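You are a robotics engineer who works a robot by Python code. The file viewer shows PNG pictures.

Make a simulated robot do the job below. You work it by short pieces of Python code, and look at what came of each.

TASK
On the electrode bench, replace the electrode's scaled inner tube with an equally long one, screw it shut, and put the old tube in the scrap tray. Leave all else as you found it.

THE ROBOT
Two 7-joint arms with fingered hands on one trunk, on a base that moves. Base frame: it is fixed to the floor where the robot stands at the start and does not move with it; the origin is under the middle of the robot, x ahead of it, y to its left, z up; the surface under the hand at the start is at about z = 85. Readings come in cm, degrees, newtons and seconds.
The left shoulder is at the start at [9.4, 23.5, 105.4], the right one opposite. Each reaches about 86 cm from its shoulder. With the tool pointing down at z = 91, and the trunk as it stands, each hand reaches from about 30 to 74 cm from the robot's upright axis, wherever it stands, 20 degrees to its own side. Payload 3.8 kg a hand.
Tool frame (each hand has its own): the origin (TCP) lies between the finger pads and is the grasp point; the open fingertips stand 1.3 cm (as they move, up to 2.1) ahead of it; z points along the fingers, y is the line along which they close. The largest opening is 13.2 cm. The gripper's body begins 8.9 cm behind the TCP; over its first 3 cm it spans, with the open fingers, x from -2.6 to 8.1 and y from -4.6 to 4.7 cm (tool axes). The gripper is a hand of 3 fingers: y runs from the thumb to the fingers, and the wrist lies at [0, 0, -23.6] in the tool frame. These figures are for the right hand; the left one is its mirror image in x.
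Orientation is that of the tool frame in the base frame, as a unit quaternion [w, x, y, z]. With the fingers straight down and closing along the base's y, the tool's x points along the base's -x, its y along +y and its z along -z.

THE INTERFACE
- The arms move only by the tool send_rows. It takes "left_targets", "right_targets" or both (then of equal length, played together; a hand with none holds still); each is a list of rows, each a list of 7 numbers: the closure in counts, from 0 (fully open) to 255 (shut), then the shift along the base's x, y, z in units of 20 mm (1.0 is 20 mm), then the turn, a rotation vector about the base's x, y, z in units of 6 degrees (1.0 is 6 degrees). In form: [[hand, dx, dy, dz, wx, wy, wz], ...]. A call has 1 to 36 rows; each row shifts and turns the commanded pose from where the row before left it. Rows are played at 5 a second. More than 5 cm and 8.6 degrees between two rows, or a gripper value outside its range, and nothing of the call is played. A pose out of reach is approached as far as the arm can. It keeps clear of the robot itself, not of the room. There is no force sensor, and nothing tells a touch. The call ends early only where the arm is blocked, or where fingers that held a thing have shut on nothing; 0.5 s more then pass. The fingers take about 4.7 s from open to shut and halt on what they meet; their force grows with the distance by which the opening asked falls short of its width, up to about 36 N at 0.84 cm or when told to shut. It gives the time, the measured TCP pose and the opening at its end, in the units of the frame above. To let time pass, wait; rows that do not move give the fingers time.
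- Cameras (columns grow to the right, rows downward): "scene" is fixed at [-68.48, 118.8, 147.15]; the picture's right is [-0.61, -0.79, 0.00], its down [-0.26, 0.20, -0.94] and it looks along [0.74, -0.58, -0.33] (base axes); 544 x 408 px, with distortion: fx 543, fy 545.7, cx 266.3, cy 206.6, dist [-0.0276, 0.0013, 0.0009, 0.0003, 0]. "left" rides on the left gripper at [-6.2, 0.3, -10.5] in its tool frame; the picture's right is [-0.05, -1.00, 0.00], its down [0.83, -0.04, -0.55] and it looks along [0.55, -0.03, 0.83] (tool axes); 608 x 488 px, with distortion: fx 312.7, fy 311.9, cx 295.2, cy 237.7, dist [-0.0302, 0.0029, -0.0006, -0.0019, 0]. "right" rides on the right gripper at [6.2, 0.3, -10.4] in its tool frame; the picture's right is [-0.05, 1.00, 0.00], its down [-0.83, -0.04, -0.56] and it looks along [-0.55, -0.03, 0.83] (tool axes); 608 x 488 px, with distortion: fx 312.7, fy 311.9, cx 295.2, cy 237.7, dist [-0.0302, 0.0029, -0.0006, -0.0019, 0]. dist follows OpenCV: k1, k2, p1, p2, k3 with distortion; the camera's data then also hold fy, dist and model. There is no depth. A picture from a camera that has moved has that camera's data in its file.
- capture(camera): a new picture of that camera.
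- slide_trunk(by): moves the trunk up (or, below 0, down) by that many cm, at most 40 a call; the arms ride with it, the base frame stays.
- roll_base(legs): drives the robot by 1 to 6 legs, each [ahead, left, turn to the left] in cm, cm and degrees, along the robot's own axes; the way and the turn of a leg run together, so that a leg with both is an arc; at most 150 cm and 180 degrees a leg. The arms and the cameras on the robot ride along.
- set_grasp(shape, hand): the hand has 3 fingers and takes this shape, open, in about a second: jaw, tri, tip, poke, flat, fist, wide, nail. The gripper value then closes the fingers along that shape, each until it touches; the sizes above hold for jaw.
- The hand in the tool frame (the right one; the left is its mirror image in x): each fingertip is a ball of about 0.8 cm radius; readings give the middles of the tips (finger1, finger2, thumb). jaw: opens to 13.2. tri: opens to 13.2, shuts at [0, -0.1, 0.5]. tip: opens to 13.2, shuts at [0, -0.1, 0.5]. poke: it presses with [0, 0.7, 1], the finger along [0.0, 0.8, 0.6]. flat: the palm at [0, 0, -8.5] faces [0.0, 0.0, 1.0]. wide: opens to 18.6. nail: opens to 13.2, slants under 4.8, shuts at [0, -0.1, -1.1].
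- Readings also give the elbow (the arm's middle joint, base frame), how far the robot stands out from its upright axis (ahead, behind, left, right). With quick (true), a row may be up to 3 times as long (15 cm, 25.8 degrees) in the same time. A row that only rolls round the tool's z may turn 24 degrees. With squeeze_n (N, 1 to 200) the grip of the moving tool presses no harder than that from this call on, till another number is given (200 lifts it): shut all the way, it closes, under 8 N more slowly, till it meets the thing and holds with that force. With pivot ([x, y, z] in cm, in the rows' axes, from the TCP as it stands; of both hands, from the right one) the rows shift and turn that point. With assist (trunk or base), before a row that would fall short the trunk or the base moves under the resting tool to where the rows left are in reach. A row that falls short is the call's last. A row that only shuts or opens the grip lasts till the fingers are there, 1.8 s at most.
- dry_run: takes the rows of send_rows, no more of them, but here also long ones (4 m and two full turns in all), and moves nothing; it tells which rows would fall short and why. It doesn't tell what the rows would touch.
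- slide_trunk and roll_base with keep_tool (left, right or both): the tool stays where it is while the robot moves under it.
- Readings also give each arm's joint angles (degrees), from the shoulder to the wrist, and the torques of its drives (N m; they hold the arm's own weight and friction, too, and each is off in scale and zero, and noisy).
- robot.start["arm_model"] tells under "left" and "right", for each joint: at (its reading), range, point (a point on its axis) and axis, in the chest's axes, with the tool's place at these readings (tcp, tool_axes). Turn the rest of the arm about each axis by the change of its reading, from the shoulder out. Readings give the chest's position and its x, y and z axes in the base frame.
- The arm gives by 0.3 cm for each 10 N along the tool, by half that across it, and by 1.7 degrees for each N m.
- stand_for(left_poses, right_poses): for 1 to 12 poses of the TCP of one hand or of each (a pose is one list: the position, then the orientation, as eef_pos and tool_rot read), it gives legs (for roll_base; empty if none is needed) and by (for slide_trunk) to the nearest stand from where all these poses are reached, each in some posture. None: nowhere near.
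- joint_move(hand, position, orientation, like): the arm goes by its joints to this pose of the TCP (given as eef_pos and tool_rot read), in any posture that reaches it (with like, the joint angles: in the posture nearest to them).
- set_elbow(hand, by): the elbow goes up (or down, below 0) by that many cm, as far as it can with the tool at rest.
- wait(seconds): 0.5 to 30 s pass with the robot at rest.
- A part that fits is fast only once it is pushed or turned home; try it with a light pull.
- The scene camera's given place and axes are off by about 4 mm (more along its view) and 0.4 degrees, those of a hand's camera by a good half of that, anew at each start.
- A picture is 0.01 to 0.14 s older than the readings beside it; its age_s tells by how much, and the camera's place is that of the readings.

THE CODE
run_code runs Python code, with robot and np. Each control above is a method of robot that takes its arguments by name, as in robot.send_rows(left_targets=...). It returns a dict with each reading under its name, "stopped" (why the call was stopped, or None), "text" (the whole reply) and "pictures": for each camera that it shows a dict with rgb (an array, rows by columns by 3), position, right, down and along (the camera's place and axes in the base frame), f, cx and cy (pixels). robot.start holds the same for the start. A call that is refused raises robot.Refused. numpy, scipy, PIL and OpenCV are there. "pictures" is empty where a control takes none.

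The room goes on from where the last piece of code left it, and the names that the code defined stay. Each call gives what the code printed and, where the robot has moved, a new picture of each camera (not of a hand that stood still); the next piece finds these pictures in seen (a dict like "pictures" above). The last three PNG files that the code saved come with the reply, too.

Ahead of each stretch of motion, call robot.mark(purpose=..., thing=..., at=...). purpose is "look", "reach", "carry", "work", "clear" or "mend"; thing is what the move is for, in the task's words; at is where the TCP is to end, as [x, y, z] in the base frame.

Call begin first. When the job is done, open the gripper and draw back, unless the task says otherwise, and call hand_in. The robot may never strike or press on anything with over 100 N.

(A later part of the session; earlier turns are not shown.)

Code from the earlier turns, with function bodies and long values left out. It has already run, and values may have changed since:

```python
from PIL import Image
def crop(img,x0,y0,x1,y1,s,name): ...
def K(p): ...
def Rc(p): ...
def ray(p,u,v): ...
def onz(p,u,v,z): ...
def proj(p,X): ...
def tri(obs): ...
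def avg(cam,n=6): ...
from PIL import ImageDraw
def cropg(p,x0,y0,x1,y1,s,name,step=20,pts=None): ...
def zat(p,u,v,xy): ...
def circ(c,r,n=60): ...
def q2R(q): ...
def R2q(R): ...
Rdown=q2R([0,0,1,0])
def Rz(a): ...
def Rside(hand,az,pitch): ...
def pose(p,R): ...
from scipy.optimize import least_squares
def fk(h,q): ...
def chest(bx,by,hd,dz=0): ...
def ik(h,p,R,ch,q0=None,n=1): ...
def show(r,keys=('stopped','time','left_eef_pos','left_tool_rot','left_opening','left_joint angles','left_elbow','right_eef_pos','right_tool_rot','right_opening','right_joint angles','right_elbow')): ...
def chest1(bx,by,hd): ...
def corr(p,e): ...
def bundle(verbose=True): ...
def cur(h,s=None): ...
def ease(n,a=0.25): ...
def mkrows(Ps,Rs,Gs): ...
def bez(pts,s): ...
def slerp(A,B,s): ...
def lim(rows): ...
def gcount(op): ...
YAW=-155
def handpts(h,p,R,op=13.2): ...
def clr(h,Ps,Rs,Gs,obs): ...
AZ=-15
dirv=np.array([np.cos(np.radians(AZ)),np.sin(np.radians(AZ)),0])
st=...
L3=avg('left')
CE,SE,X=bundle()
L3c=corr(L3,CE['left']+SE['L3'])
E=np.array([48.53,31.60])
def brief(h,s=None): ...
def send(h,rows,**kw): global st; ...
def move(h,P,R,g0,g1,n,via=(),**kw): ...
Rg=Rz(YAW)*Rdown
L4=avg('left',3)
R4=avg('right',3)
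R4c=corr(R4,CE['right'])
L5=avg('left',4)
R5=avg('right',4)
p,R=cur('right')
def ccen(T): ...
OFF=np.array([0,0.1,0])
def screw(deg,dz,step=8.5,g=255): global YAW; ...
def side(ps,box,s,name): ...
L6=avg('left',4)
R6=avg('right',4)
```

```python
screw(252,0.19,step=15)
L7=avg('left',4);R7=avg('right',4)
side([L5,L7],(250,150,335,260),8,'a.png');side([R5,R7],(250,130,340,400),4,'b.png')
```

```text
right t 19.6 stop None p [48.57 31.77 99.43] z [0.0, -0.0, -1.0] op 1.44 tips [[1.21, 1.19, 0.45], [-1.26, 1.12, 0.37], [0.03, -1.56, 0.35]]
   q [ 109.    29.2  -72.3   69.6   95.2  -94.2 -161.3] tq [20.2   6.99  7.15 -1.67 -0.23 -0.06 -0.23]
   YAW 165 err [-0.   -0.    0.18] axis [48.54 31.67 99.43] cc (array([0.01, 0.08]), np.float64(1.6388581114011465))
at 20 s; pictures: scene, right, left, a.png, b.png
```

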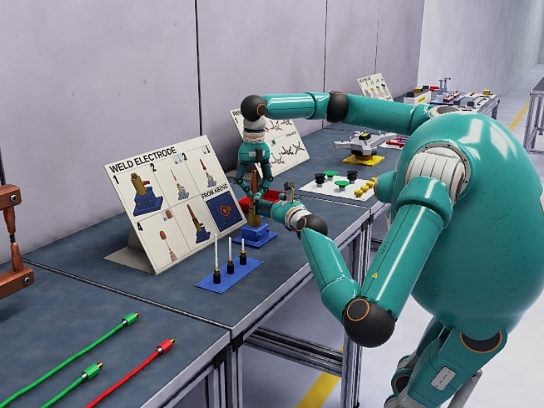

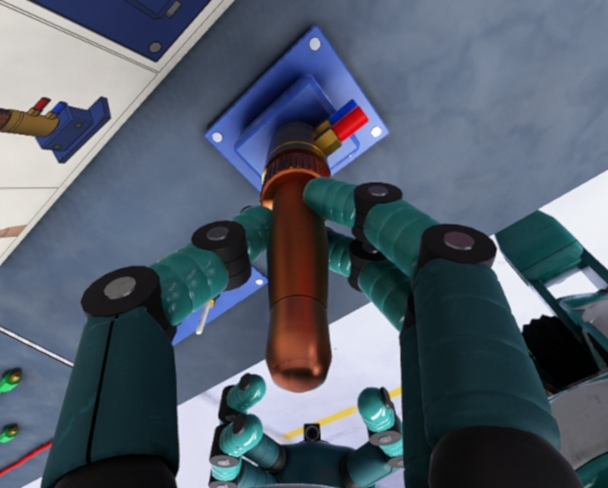

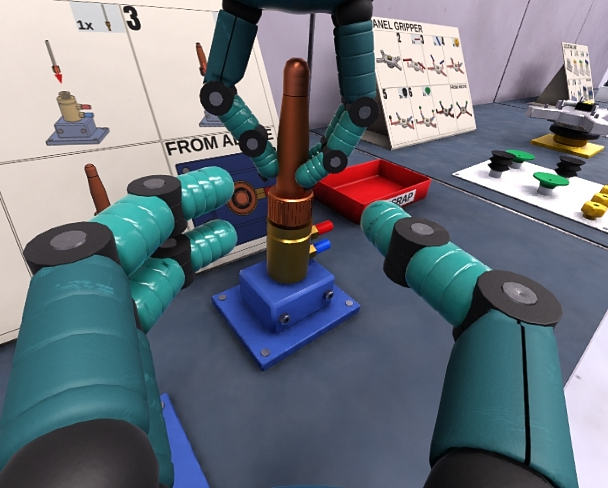

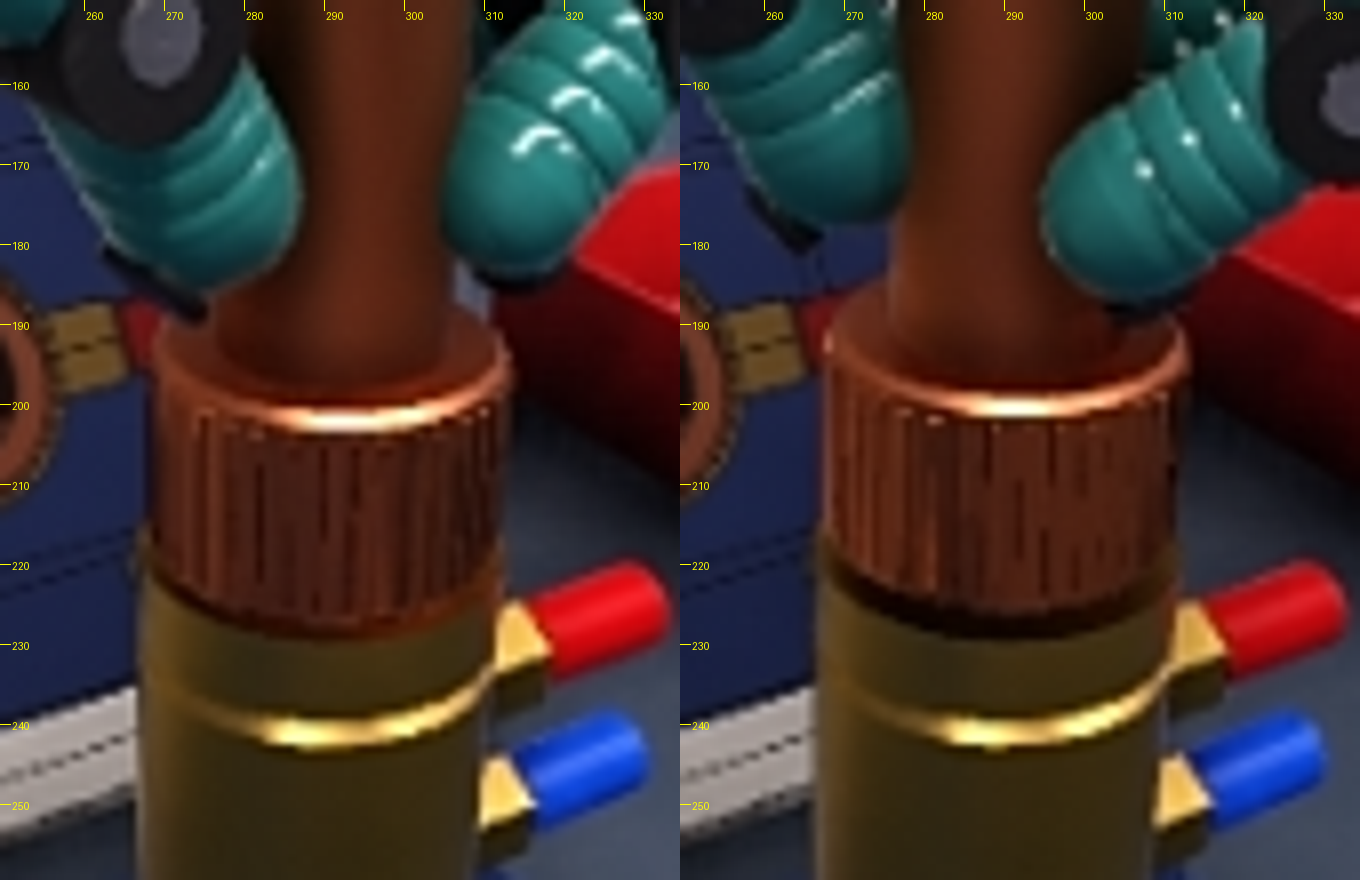

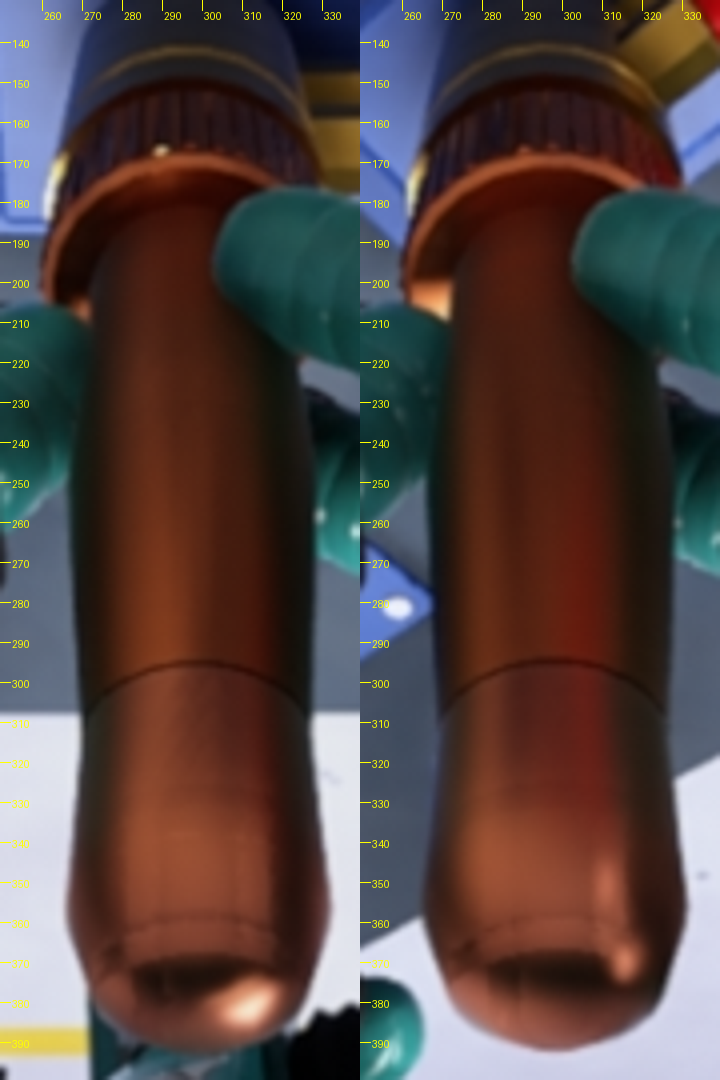

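```python
def captop(p):
    c=p['rgb'][30:75,294:299].astype(float).mean(1)[:,2];bg=c[:].max();
    d=-np.diff(c);i=np.argmax(d[5:])+5;w=np.clip(d[i-2:i+3],0,None);v=30+.5+(w*np.arange(i-2,i+3)).sum()/w.sum()
    return round(v,2),round(zat(L3c,296.5,v,E)[2],3)
def nutedge(p):
    g=p['rgb'][:,288:296].astype(float).mean((1,2))
    def pk(a,b):
        i=a+np.argmax(g[a:b]);w=np.clip(g[i-3:i+4]-g[i]*.5,0,None);return (w*np.arange(i-3,i+4)).sum()/w.sum()
    return round(pk(185,210),2),round(pk(235,248),2)
for q in (L3,L5,L7): print(captop(q),nutedge(q))
GO=gcount(3.2)
def rewind(deg,dz):
    global YAW
    n=int(np.ceil(abs(deg)/23));s=np.linspace(0,1,n+1)
    Rs=[Rz(YAW+deg*t)*Rdown for t in s];Ps=[np.array([0,0,dz*t])-R.apply(OFF) for t,R in zip(s,Rs)]
    rows=[[GO,0,0,0,0,0,0]]+mkrows(Ps,Rs,[GO]*(n+1))+[[GO,0,0,0,0,0,0],[255,0,0,0,0,0,0]]
    send('right',rows,quick=True);YAW+=deg;brief('right')
    p,R=cur('right');print('   YAW',YAW,'err',np.degrees((R*(Rz(YAW)*Rdown).inv()).as_rotvec()),'axis',p+R.apply(OFF),ccen(st['right_fingertips']))
rewind(-320,-0.1)
q=avg('left',3);print(captop(q),nutedge(q))
if not st['stopped'] and st['right_opening']<1.7:
    screw(320,0.3,step=18)
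    L8=avg('left',4);print(captop(L8),nutedge(L8));side([L5,L8],(250,150,335,260),8,'a.png')
```

```text
(np.float64(69.61), np.float64(105.404)) (np.float64(202.47), np.float64(241.8))
(np.float64(59.92), np.float64(105.924)) (np.float64(202.21), np.float64(241.28))
(np.float64(57.67), np.float64(106.043)) (np.float64(200.52), np.float64(241.26))
right t 25.7 stop None p [48.34 31.62 99.43] z [-0.004, 0.001, -1.0] op 1.61 tips [[1.22, 1.38, 0.42], [-1.23, 0.97, 0.46], [-0.05, -1.61, 0.29]]
   q [118.2  31.1 -89.2  70.1 109.4 -83.6 156.4] tq [19.37  7.13  6.2  -3.01 -0.07 -0.15 -0.16]
   YAW -155 err [0.06 0.25 0.18] axis [48.38 31.53 99.43] (array([0.18, 0.06]), np.float64(1.6821777079359448))
(np.float64(57.54), np.float64(106.049)) (np.float64(200.52), np.float64(241.28))
right t 29.8 stop None p [48.36 31.88 99.54] z [-0.008, -0.001, -1.0] op 1.47 tips [[1.19, 1.28, 0.39], [-1.23, 0.97, 0.46], [-0.03, -1.5, 0.41]]
   q [ 109.4   29.2  -72.9   69.2   96.3  -94.  -161.5] tq [22.73  9.26  8.12 -1.74 -0.29 -0.24 -0.19]
   YAW 165 err [-0.05  0.47 -0.06] axis [48.33 31.78 99.54] cc (array([0.11, 0.1 ]), np.float64(1.6017277187840606))
(np.float64(55.08), np.float64(106.178)) (np.float64(198.66), np.float64(241.29))
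at 30 s; pictures: scene, a.png
```

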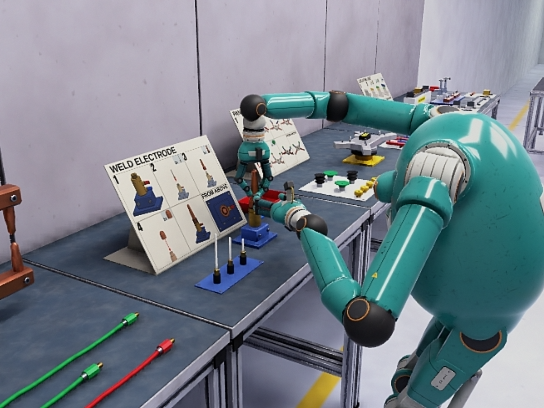

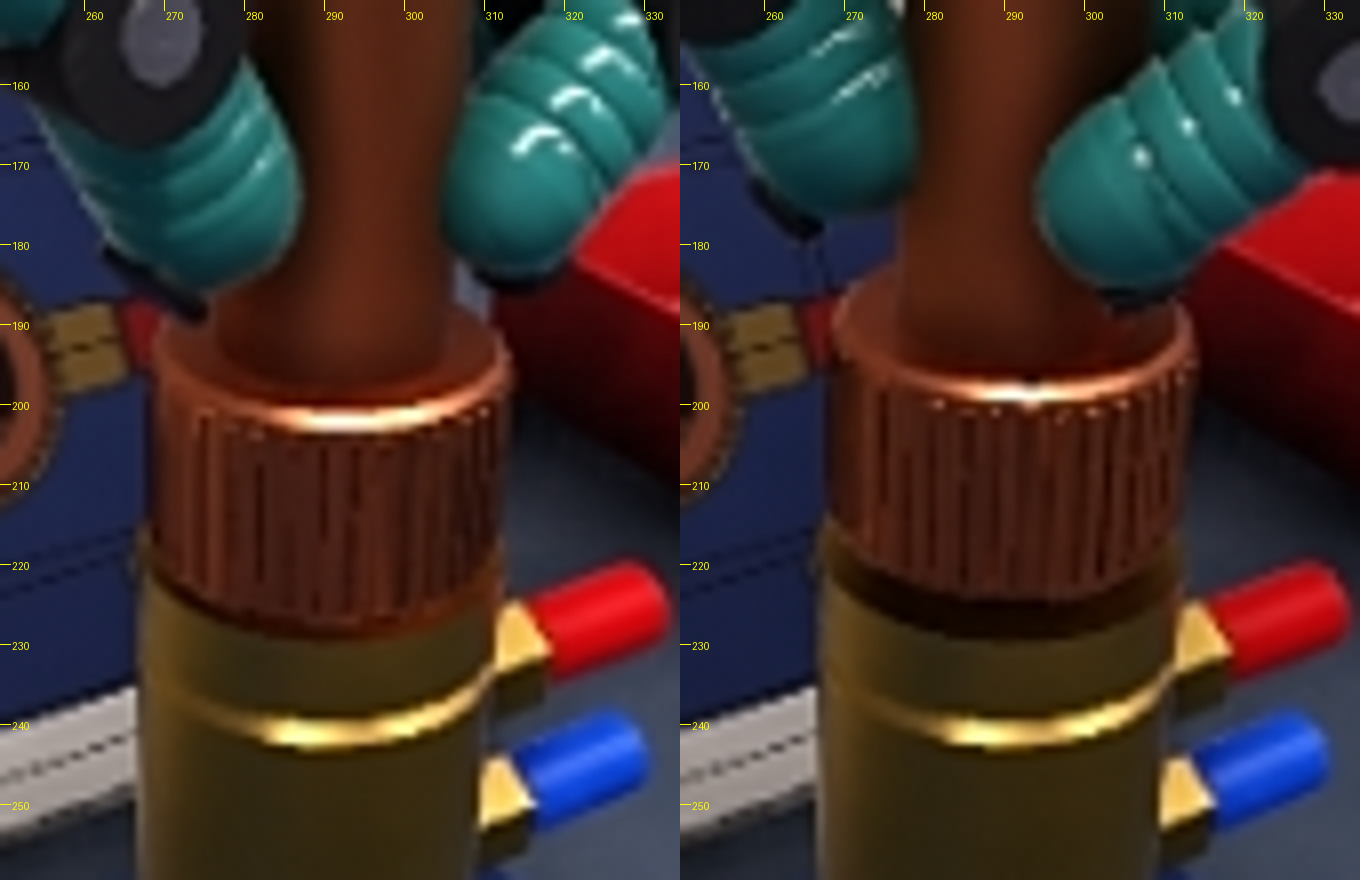

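```python
def rewind(deg,dz,dxy=(0,0)):
    global YAW
    n=int(np.ceil(abs(deg)/23));s=np.linspace(0,1,n+1)
    Rs=[Rz(YAW+deg*t)*Rdown for t in s];Ps=[np.array([*dxy,dz])*t-R.apply(OFF) for t,R in zip(s,Rs)]
    rows=[[GO,0,0,0,0,0,0]]+mkrows(Ps,Rs,[GO]*(n+1))+[[GO,0,0,0,0,0,0],[255,0,0,0,0,0,0]]
    send('right',rows,quick=True);YAW+=deg;brief('right')
    p,R=cur('right');print('   YAW',YAW,'err',np.degrees((R*(Rz(YAW)*Rdown).inv()).as_rotvec()),'axis',p+R.apply(OFF),ccen(st['right_fingertips']))
rewind(-320,-0.15,(0.14,0))
q=avg('left',3);print(captop(q),nutedge(q))
if not st['stopped'] and st['right_opening']<1.7:
    screw(320,0.33,step=18)
    L8=avg('left',4);print(captop(L8),nutedge(L8));side([L5,L8],(250,150,335,260),8,'a.png')
```

```text
right t 35.7 stop None p [48.61 31.81 99.66] z [-0.003, -0.003, -1.0] op 1.28 tips [[1.19, 0.97, 0.45], [-1.19, 1.15, 0.54], [-0.02, -1.6, 0.29]]
   q [118.5  30.8 -89.2  69.2 109.6 -84.3 156.3] tq [20.3   6.94  6.41 -3.03  0.02 -0.06 -0.14]
   YAW -155 err [-0.16  0.2  -0.18] axis [48.65 31.72 99.66] (array([-0.08, -0.  ]), np.float64(1.599372535641303))
(np.float64(55.37), np.float64(106.163)) (np.float64(198.82), np.float64(241.31))
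right t 39.8 stop None p [48.51 31.67 99.82] z [-0.007, -0.005, -1.0] op 1.28 tips [[1.19, 0.97, 0.45], [-1.19, 1.15, 0.54], [-0.02, -1.6, 0.29]]
   q [ 108.5   29.   -71.3   68.7   95.1  -95.1 -161.9] tq [23.63  8.2   8.36 -1.9  -0.23 -0.11 -0.24]
   YAW 165 err [-0.3   0.39  0.05] axis [48.48 31.57 99.82] cc (array([-0.08, -0.  ]), np.float64(1.599372535641303))
(np.float64(52.0), np.float64(106.338)) (np.float64(196.71), np.float64(241.28))
at 40 s; pictures: scene, a.png
```

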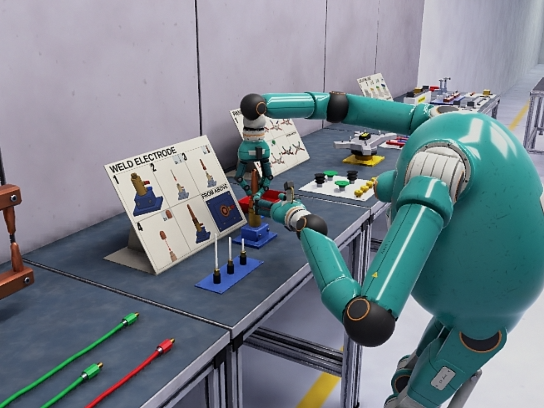

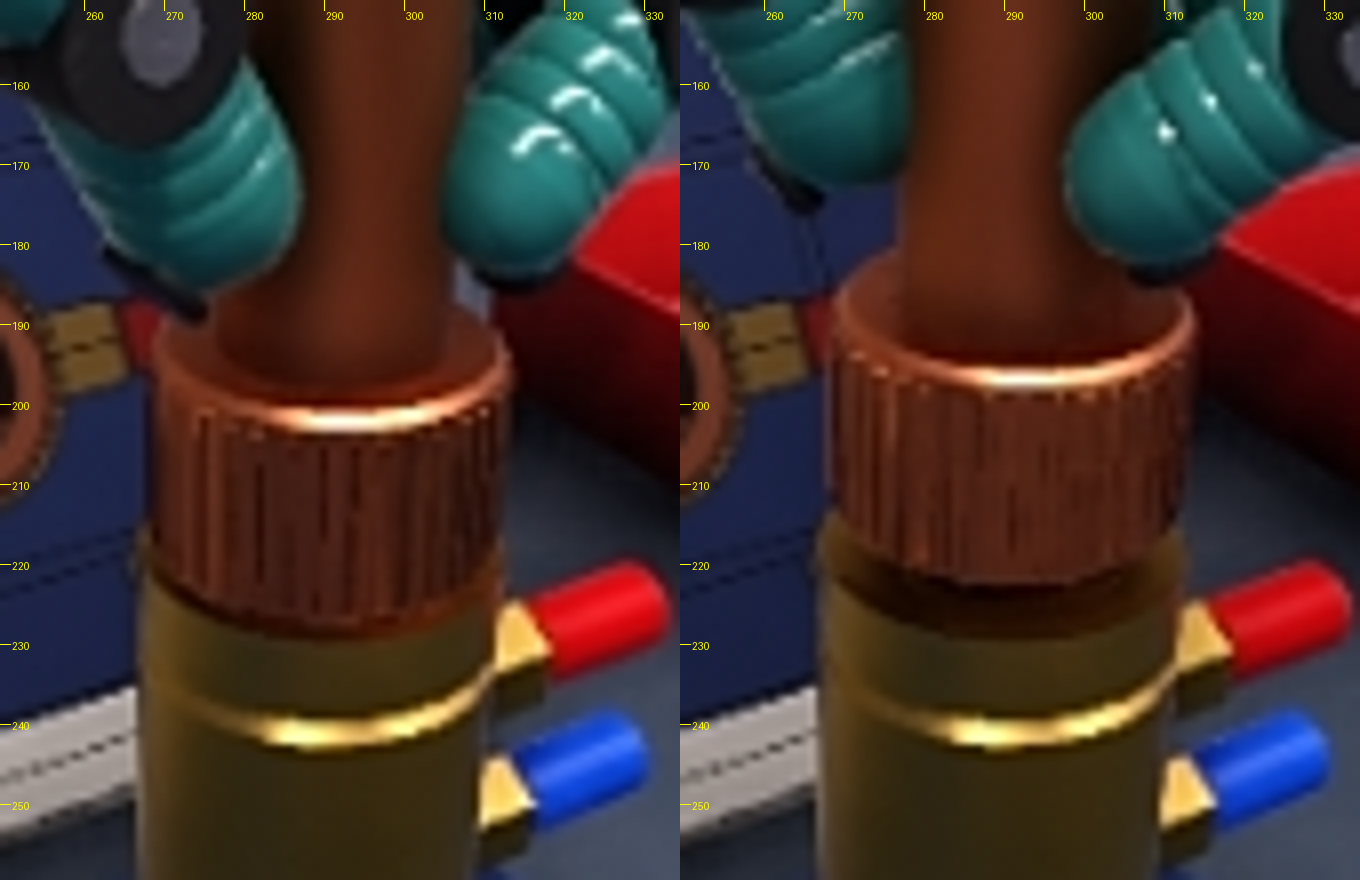

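```python
send('right',[[255,0,0,0.15,0,0,0]]);brief('right')
q=avg('left',3);print(captop(q),nutedge(q))
```

```text
right t 40.1 stop None p [48.51 31.67 99.85] z [-0.006, -0.003, -1.0] op 1.28 tips [[1.19, 0.97, 0.45], [-1.19, 1.15, 0.54], [-0.02, -1.6, 0.29]]
   q [ 108.5   29.1  -71.3   69.    95.   -95.  -161.6] tq [25.86  9.66 10.19 -1.63 -0.31 -0.01 -0.18]
(np.float64(51.99), np.float64(106.339)) (np.float64(196.72), np.float64(241.26))
at 40 s; pictures: scene
```

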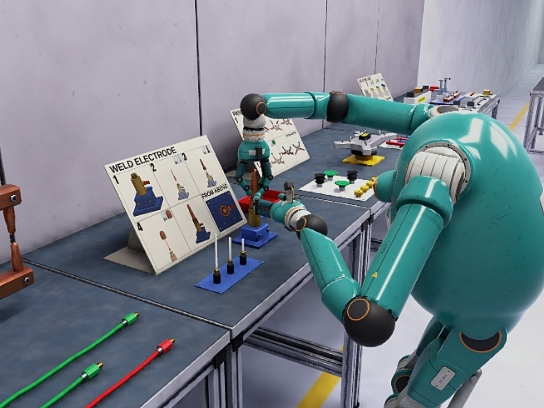

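```python
def rewind(deg,dz,dxy=(0,0),dz0=0):
    global YAW
    n=int(np.ceil(abs(deg)/23));s=np.linspace(0,1,n+1)
    Rs=[Rz(YAW+deg*t)*Rdown for t in s];Ps=[np.array([*dxy,dz])*t-R.apply(OFF) for t,R in zip(s,Rs)]
    rows=([[255,0,0,dz0/2,0,0,0]] if dz0 else [])+[[GO,0,0,0,0,0,0]]+mkrows(Ps,Rs,[GO]*(n+1))+[[GO,0,0,0,0,0,0],[255,0,0,0,0,0,0]]
    send('right',rows,quick=True);YAW+=deg;brief('right')
    p,R=cur('right');print('   YAW',YAW,'err',np.degrees((R*(Rz(YAW)*Rdown).inv()).as_rotvec()),'axis',p+R.apply(OFF),ccen(st['right_fingertips']))
rewind(-320,0,(-0.05,-0.05),dz0=-0.5)
q=avg('left',3);print(captop(q),nutedge(q));R9=avg('right',4);ST9=st
if not st['stopped'] and st['right_opening']<1.7:
    screw(320,0.5,step=18)
    L8=avg('left',4);print(captop(L8),nutedge(L8));side([L5,L8],(250,150,335,260),8,'a.png')
```

```text
right t 46.1 stop None p [48.55 31.71 99.81] z [-0.004, -0.001, -1.0] op 1.34 tips [[1.23, 1.03, 0.34], [-1.19, 1.15, 0.54], [-0.02, -1.6, 0.29]]
   q [118.1  30.8 -88.6  69.3 109.2 -84.4 156. ] tq [19.43  7.13  6.08 -3.07 -0.02 -0.25 -0.17]
   YAW -155 err [-0.05  0.22  0.18] axis [48.59 31.62 99.81] (array([-0.03,  0.02]), np.float64(1.6183528746274314))
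(np.float64(52.39), np.float64(106.318)) (np.float64(196.71), np.float64(241.27))
right t 50.1 stop None p [48.55 31.65 99.87] z [-0.005, -0.005, -1.0] op 1.24 tips [[1.23, 1.03, 0.34], [-1.19, 1.15, 0.54], [0.02, -1.49, 0.39]]
   q [ 109.6   29.3  -72.4   68.9   96.1  -94.6 -161.7] tq [25.19  9.43  9.44 -1.76 -0.26  0.11 -0.19]
   YAW 165 err [-0.31  0.27 -0.06] axis [48.52 31.55 99.87] cc (array([-0.03,  0.08]), np.float64(1.5752273625850937))
(np.float64(49.12), np.float64(106.487)) (np.float64(194.91), np.float64(241.12))
at 50 s; pictures: scene, a.png
```

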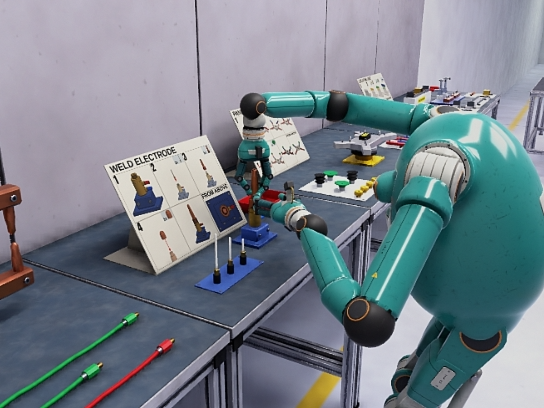

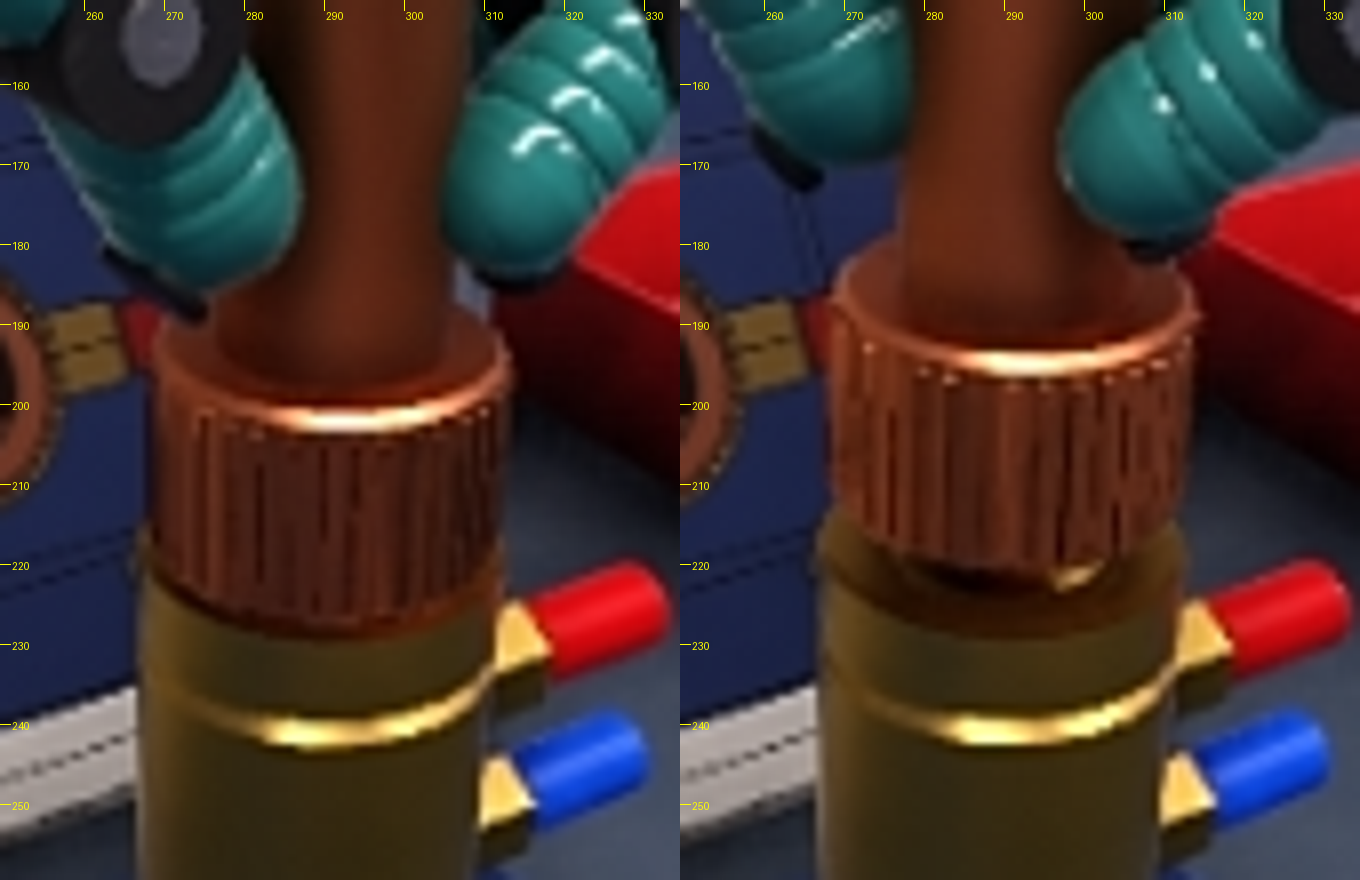

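```python
NST=4
def nutedge(p):
    g=p['rgb'][:,288:296].astype(float).mean((1,2))
    def pk(a,b):
        i=a+np.argmax(g[a:b]);w=np.clip(g[i-3:i+4]-g[i]*.5,0,None);return float((w*np.arange(i-3,i+4)).sum()/w.sum())
    return round(pk(178,208),2),round(pk(235,248),2)
for k in range(2):
    rewind(-320,0,(0,0),dz0=-0.36)
    q=avg('left',3);a=nutedge(q);print(captop(q),a);R9=avg('right',4);ST9=st
    if st['stopped'] or st['right_opening']>1.7: break
    screw(320,0.5,step=18);NST+=1
    L8=avg('left',4);b=nutedge(L8);print(captop(L8),b)
    if st['stopped'] or not 1.2<a[0]-b[0]<2.8: break
print(NST);side([L5,L8],(250,150,335,260),8,'a.png')
```

```text
right t 56.1 stop None p [48.54 31.61 99.91] z [-0.001, -0.004, -1.0] op 1.48 tips [[1.24, 1.0, 0.36], [-1.17, 1.11, 0.51], [0.0, -1.78, 0.24]]
   q [118.2  31.1 -87.7  69.7 108.5 -85.3 156.6] tq [19.58  6.36  6.6  -2.8   0.11  0.08 -0.19]
   YAW -155 err [-0.25  0.06  0.07] axis [48.58 31.52 99.91] (array([-0.02, -0.11]), np.float64(1.6746568035207399))
(np.float64(49.71), np.float64(106.456)) (195.09, 241.15)
right t 60.2 stop None p [ 48.64  31.67 100.5 ] z [-0.004, -0.001, -1.0] op 1.4 tips [[1.24, 1.0, 0.36], [-1.19, 0.93, 0.54], [-0.02, -1.57, 0.29]]
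   q [ 110.    29.5  -72.    69.1   96.1  -95.1 -161.5] tq [20.89  7.27  7.22 -1.28  0.05  0.08 -0.15]
   YAW 165 err [-0.08  0.24 -0.06] axis [ 48.61  31.57 100.5 ] cc (array([ 0.05, -0.01]), np.float64(1.5597272437503358))
(np.float64(37.84), np.float64(107.056)) (186.59, 240.03)
5
at 60 s; pictures: scene, right, a.png
```

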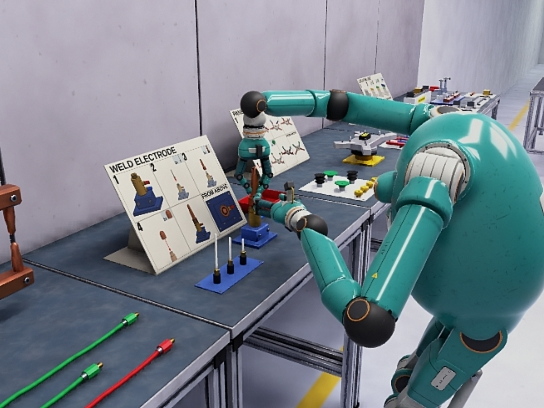

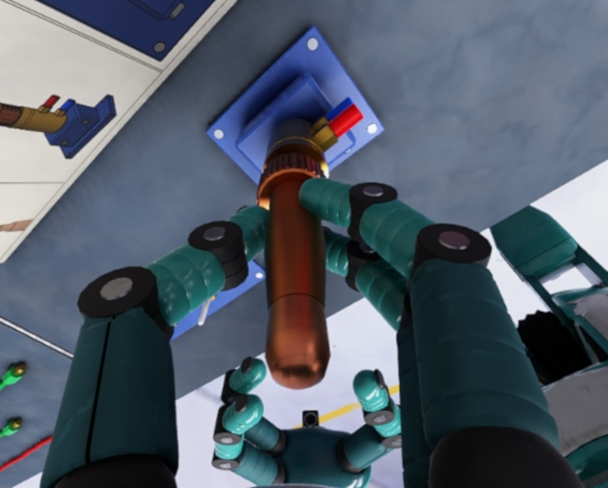

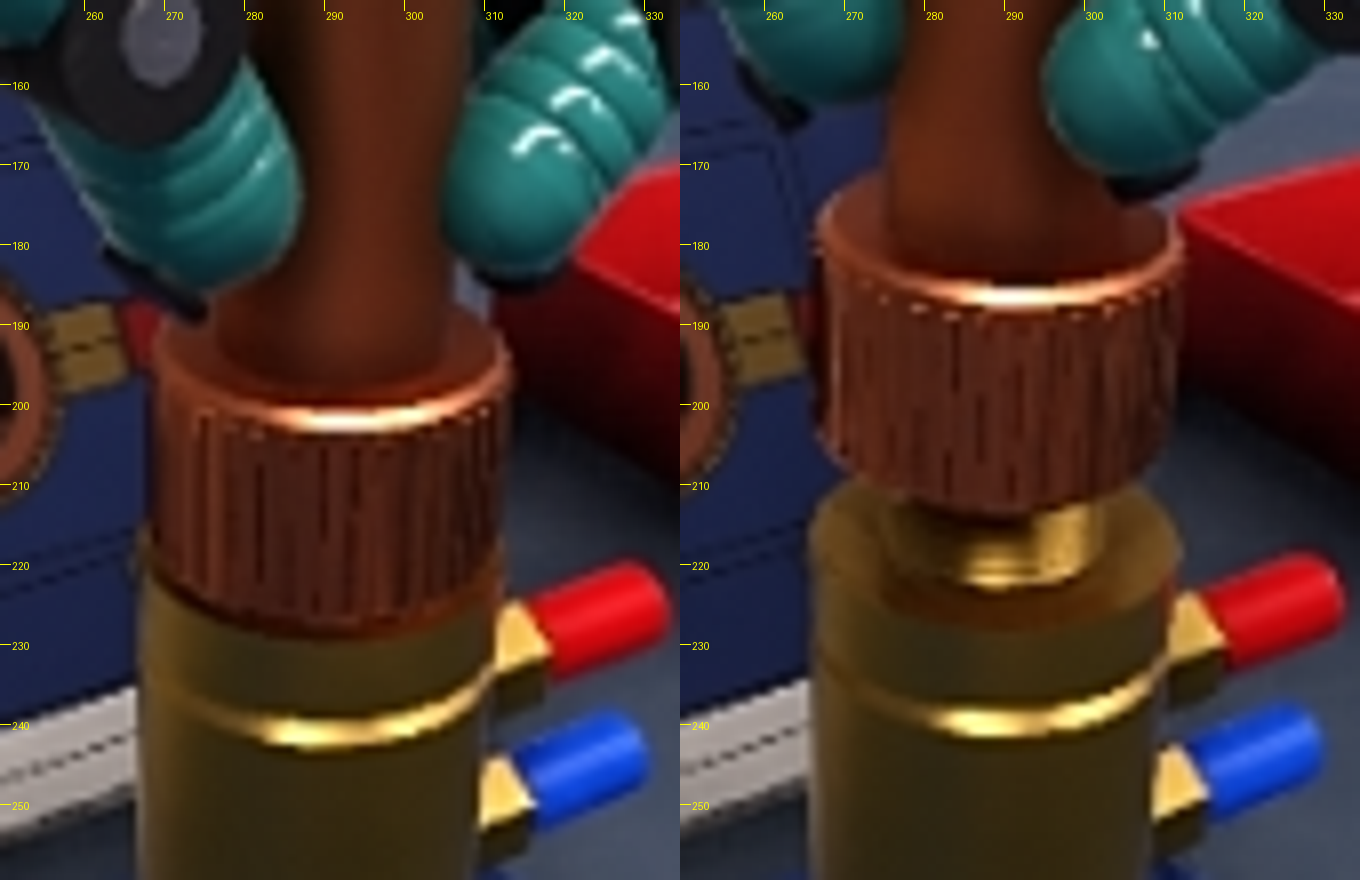

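```python
RFREE=avg('right',4);LFREE=L8;STFREE=st;brief('left')
s=ease(12,0.3);rows=[[255,0,0,float(d*10.5/2),0,0,0] for d in np.diff(s)]
t=robot.dry_run(right_targets=rows)['text'];print(t)
if t.startswith('every'):
    robot.mark(purpose='carry',thing='electrode shank',at=[48.6,31.7,111])
    send('right',rows);brief('right');brief('left')
    L10=avg('left');R10=avg('right',4);S10=avg('scene');ST10=st
    cropg(L10,230,0,360,260,5,'a.png',10);cropg(S10,200,130,290,300,7,'b.png',10)
```

```text
left t 60.2 stop None p [ 37.88  34.22 100.98] z [0.965, -0.261, 0.002] op 4.99 tips [[-1.24, 3.29, 0.49], [1.22, 3.32, 0.51], [0.0, -3.39, 0.47]]
   q [  20.5   52.6  -23.   136.2 -162.8   19.2  -57.3] tq [ 6.54  7.25  4.9   3.92 -0.1  -0.61  0.03]
every row is in reach
right fingertips at the last pose, as now bent (base frame): [[49.5, 30.4, 110.6], [47.2, 31.0, 110.5], [49.0, 33.2, 110.7]]
right t 63.6 stop None p [ 48.44  31.75 110.94] z [-0.002, 0.0, -1.0] op 1.39 tips [[1.24, 1.0, 0.36], [-1.19, 0.93, 0.54], [-0.02, -1.57, 0.29]]
   q [ 119.2   28.6  -68.1   60.   100.5 -104.5 -165.2] tq [19.81  7.05  6.22 -1.72  0.06  0.03 -0.13]
left t 63.6 stop None p [ 37.89  34.24 100.99] z [0.965, -0.261, 0.002] op 4.99 tips [[-1.24, 3.29, 0.49], [1.22, 3.32, 0.51], [0.0, -3.39, 0.47]]
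   q [  20.4   52.5  -23.2  136.  -162.9   19.1  -57.3] tq [ 6.35  6.91  4.8   3.72 -0.16 -0.7   0.  ]
at 64 s; pictures: scene, right, a.png, b.png
```

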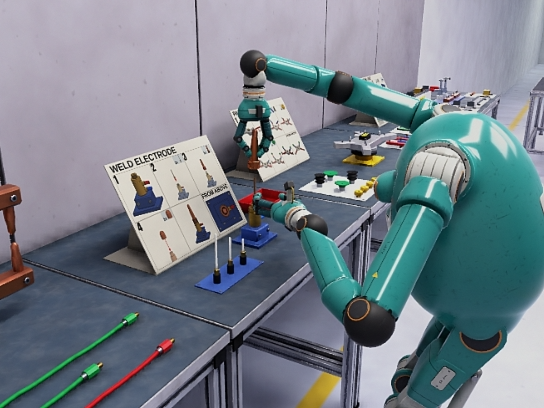

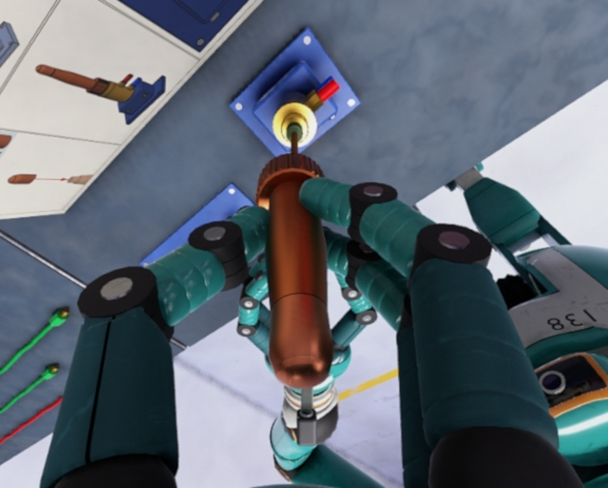

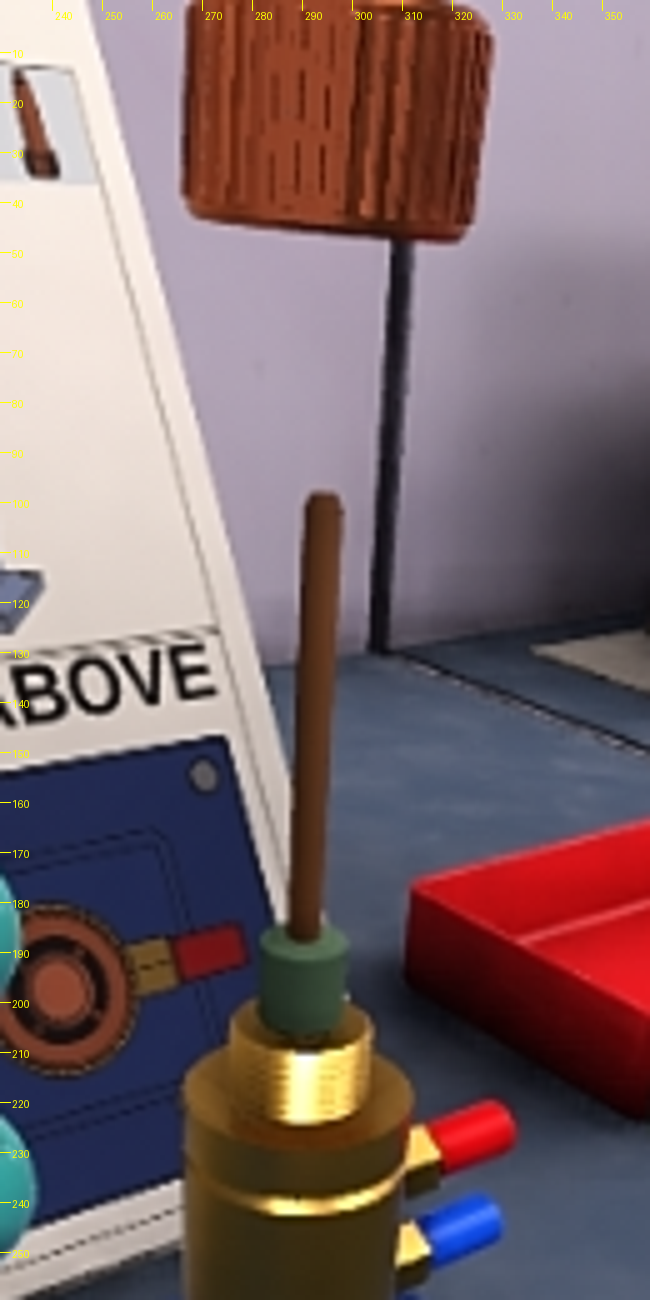

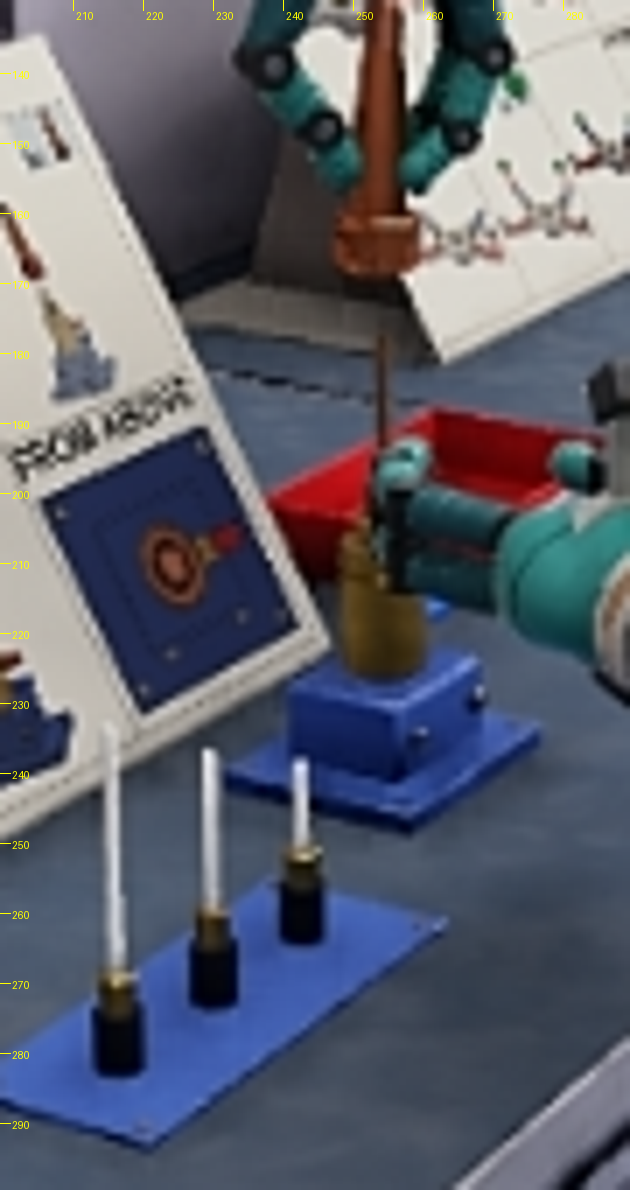

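```python
def blob(p,uv,r=7):
    u,v=[int(round(a)) for a in uv]
    if not(r<=u<608-r and r<=v<488-r): return None
    w=p['rgb'][v-r:v+r+1,u-r:u+r+1].astype(float);g=w[...,0]
    b=np.r_[g[0],g[-1],g[:,0],g[:,-1]];bg=np.median(b);fg=np.percentile(g,93)
    m=np.clip((g-bg)/(fg-bg+1e-6)*2-.5,0,1);yy,xx=np.mgrid[-r:r+1,-r:r+1]
    return np.array([u+(m*xx).sum()/m.sum(),v+(m*yy).sum()/m.sum()])
def refit(p,cam,obs):
    p0=corr(p,CE[cam])
    def f(e): 
        q=corr(p0,e);return np.r_[e/np.array([.06]*3+[.15]*3),np.ravel([(proj(q,X[n])-uv)/.3 for n,uv in obs.items()])]
    s=least_squares(f,np.zeros(6));print('refit',s.x,round(s.cost,1));return corr(p0,s.x)
q=corr(L10,CE['left']);o={n:blob(L10,proj(q,X[n])) for n in('s1','s2','s4')};print(o)
L10c=refit(L10,'left',o)
top=zat(L10c,294.4,98.3,E);fer=zat(L10c,290.3,188,E);hol=zat(L10c,289.8,205,E)
print('old top',top,'ferrule top',fer,'holder top',hol,'len',top[2]-fer[2],[round(X['t%d'%i][2]-X['b%d'%i][2],2) for i in(1,2,3)])
cropg(L10,265,170,315,235,16,'a.png',5);side([RFREE,R10],(250,90,340,400),4,'b.png')
n=18;s=ease(n,0.3)
p,R=cur('right');PUP,RUP=p.copy(),R;PARK=np.array([53,-8,111.])
Pr=[bez([p,[55,12,111],PARK],t) for t in s];Rr=[Rz(-75*t)*R for t in s]
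rowsR=mkrows(Pr,Rr,[255]*(n+1))
p,R=cur('left');RL=Rside('left',AZ,0);GP=np.array([*E,100.4])-0.45*dirv
sl=np.r_[np.zeros(5),ease(n-5,0.35)]
rowsL=mkrows([bez([p,GP],t) for t in sl],[slerp(R,RL,t) for t in sl],[gcount(5-2.6*t) for t in sl])
print(lim(rowsR),robot.dry_run(left_targets=rowsL,right_targets=rowsR)['text'])
```

```text
{'s1': array([221.63, 296.29]), 's2': array([348.76, 302.08]), 's4': array([264.55, 351.68])}
refit [-0.01 -0.02  0.03  0.02 -0.06 -0.04] 1.5
old top [ 48.53  31.6  103.66] ferrule top [48.53 31.61 97.45] holder top [48.53 31.59 96.04] len 6.206732450616428 [np.float64(9.45), np.float64(6.1), np.float64(3.44)]
(np.float64(2.98), np.float64(5.5)) every row is in reach
left fingertips at the last pose, as now bent (base frame): [[49.4, 34.7, 101.7], [49.4, 34.7, 99.3], [47.6, 28.3, 100.5]]
right fingertips at the last pose, as now bent (base frame): [[52.1, -9.3, 110.6], [52.1, -6.9, 110.5], [54.7, -8.1, 110.7]]
at 64 s; pictures: scene, a.png, b.png
```

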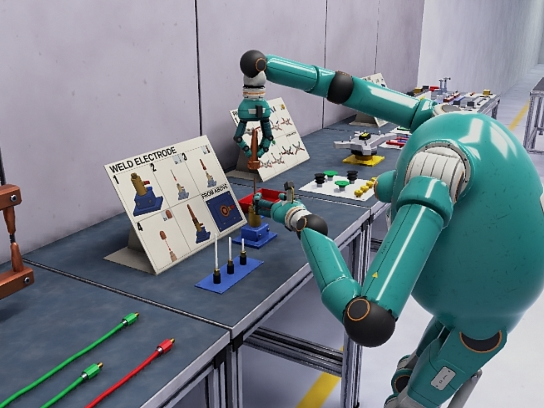

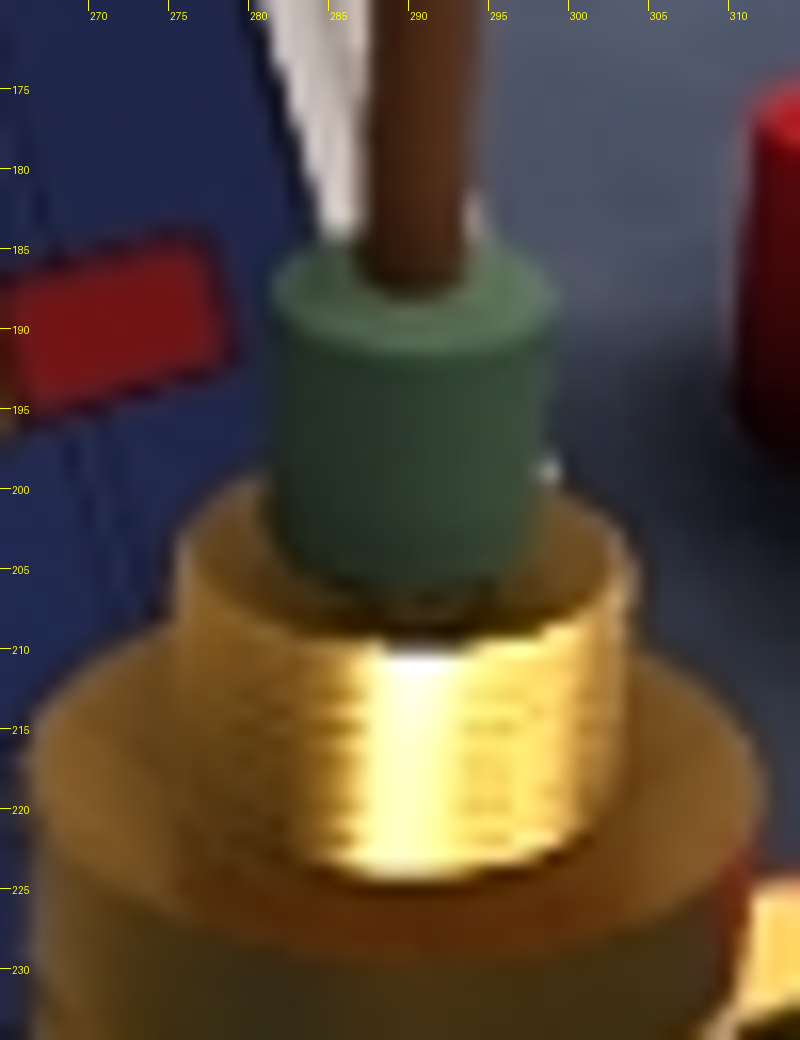

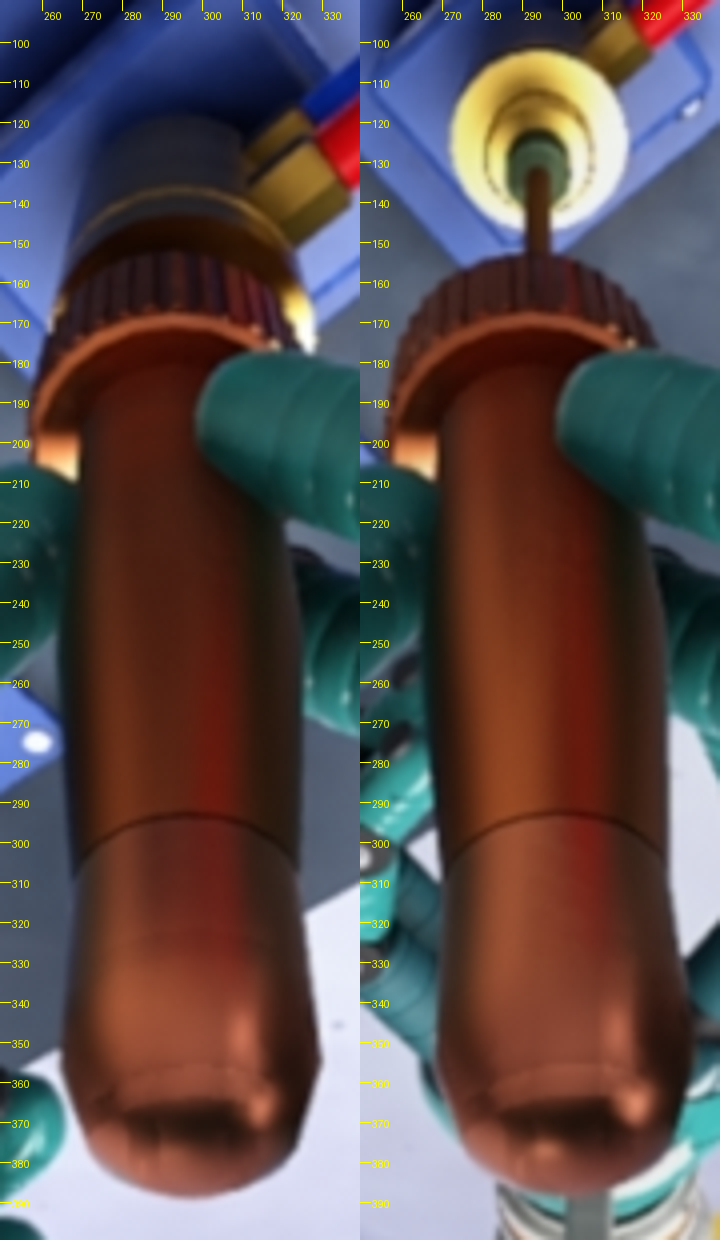

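```python
robot.mark(purpose='reach',thing='scaled inner tube',at=[float(v) for v in GP])
st=robot.send_rows(left_targets=rowsL,right_targets=rowsR);brief('left');brief('right');print(st['left_elbow'])
L11=avg('left');R11=avg('right',4);ST11=st
p,R=cur('left');print('axis in tool',R.inv().apply(np.array([*E,p[2]])-p))
q=corr(L11,CE['left'])
cropg(L11,200,110,400,400,4,'a.png',10,pts=proj(q,[[*E,z] for z in (96.04,97.45,103.66)]+list(p+R.apply(st['left_fingertips']))))
```

```text
left t 67.6 stop None p [ 48.02  31.59 100.52] z [0.965, -0.263, 0.0] op 2.43 tips [[-1.25, 1.94, 0.45], [1.18, 2.02, 0.46], [0.01, -2.11, 0.46]]
   q [  32.6   31.   -24.4  120.7 -149.1   27.9  -82. ] tq [ 8.89  2.94  4.4   4.58 -0.08 -0.8   0.06]
right t 67.6 stop None p [ 53.18  -8.16 110.93] z [-0.006, 0.003, -1.0] op 1.39 tips [[1.24, 1.0, 0.36], [-1.19, 0.93, 0.54], [-0.02, -1.57, 0.29]]
   q [ 104.7  100.   -65.   114.2  114.7 -102.2 -107.8] tq [ 9.81  3.54  6.77 -3.23  0.09 -0.09 -0.23]
[-1.36, 45.22, 88.75]
axis in tool [0.   0.14 0.49]
at 68 s; pictures: scene, right, left, a.png
```

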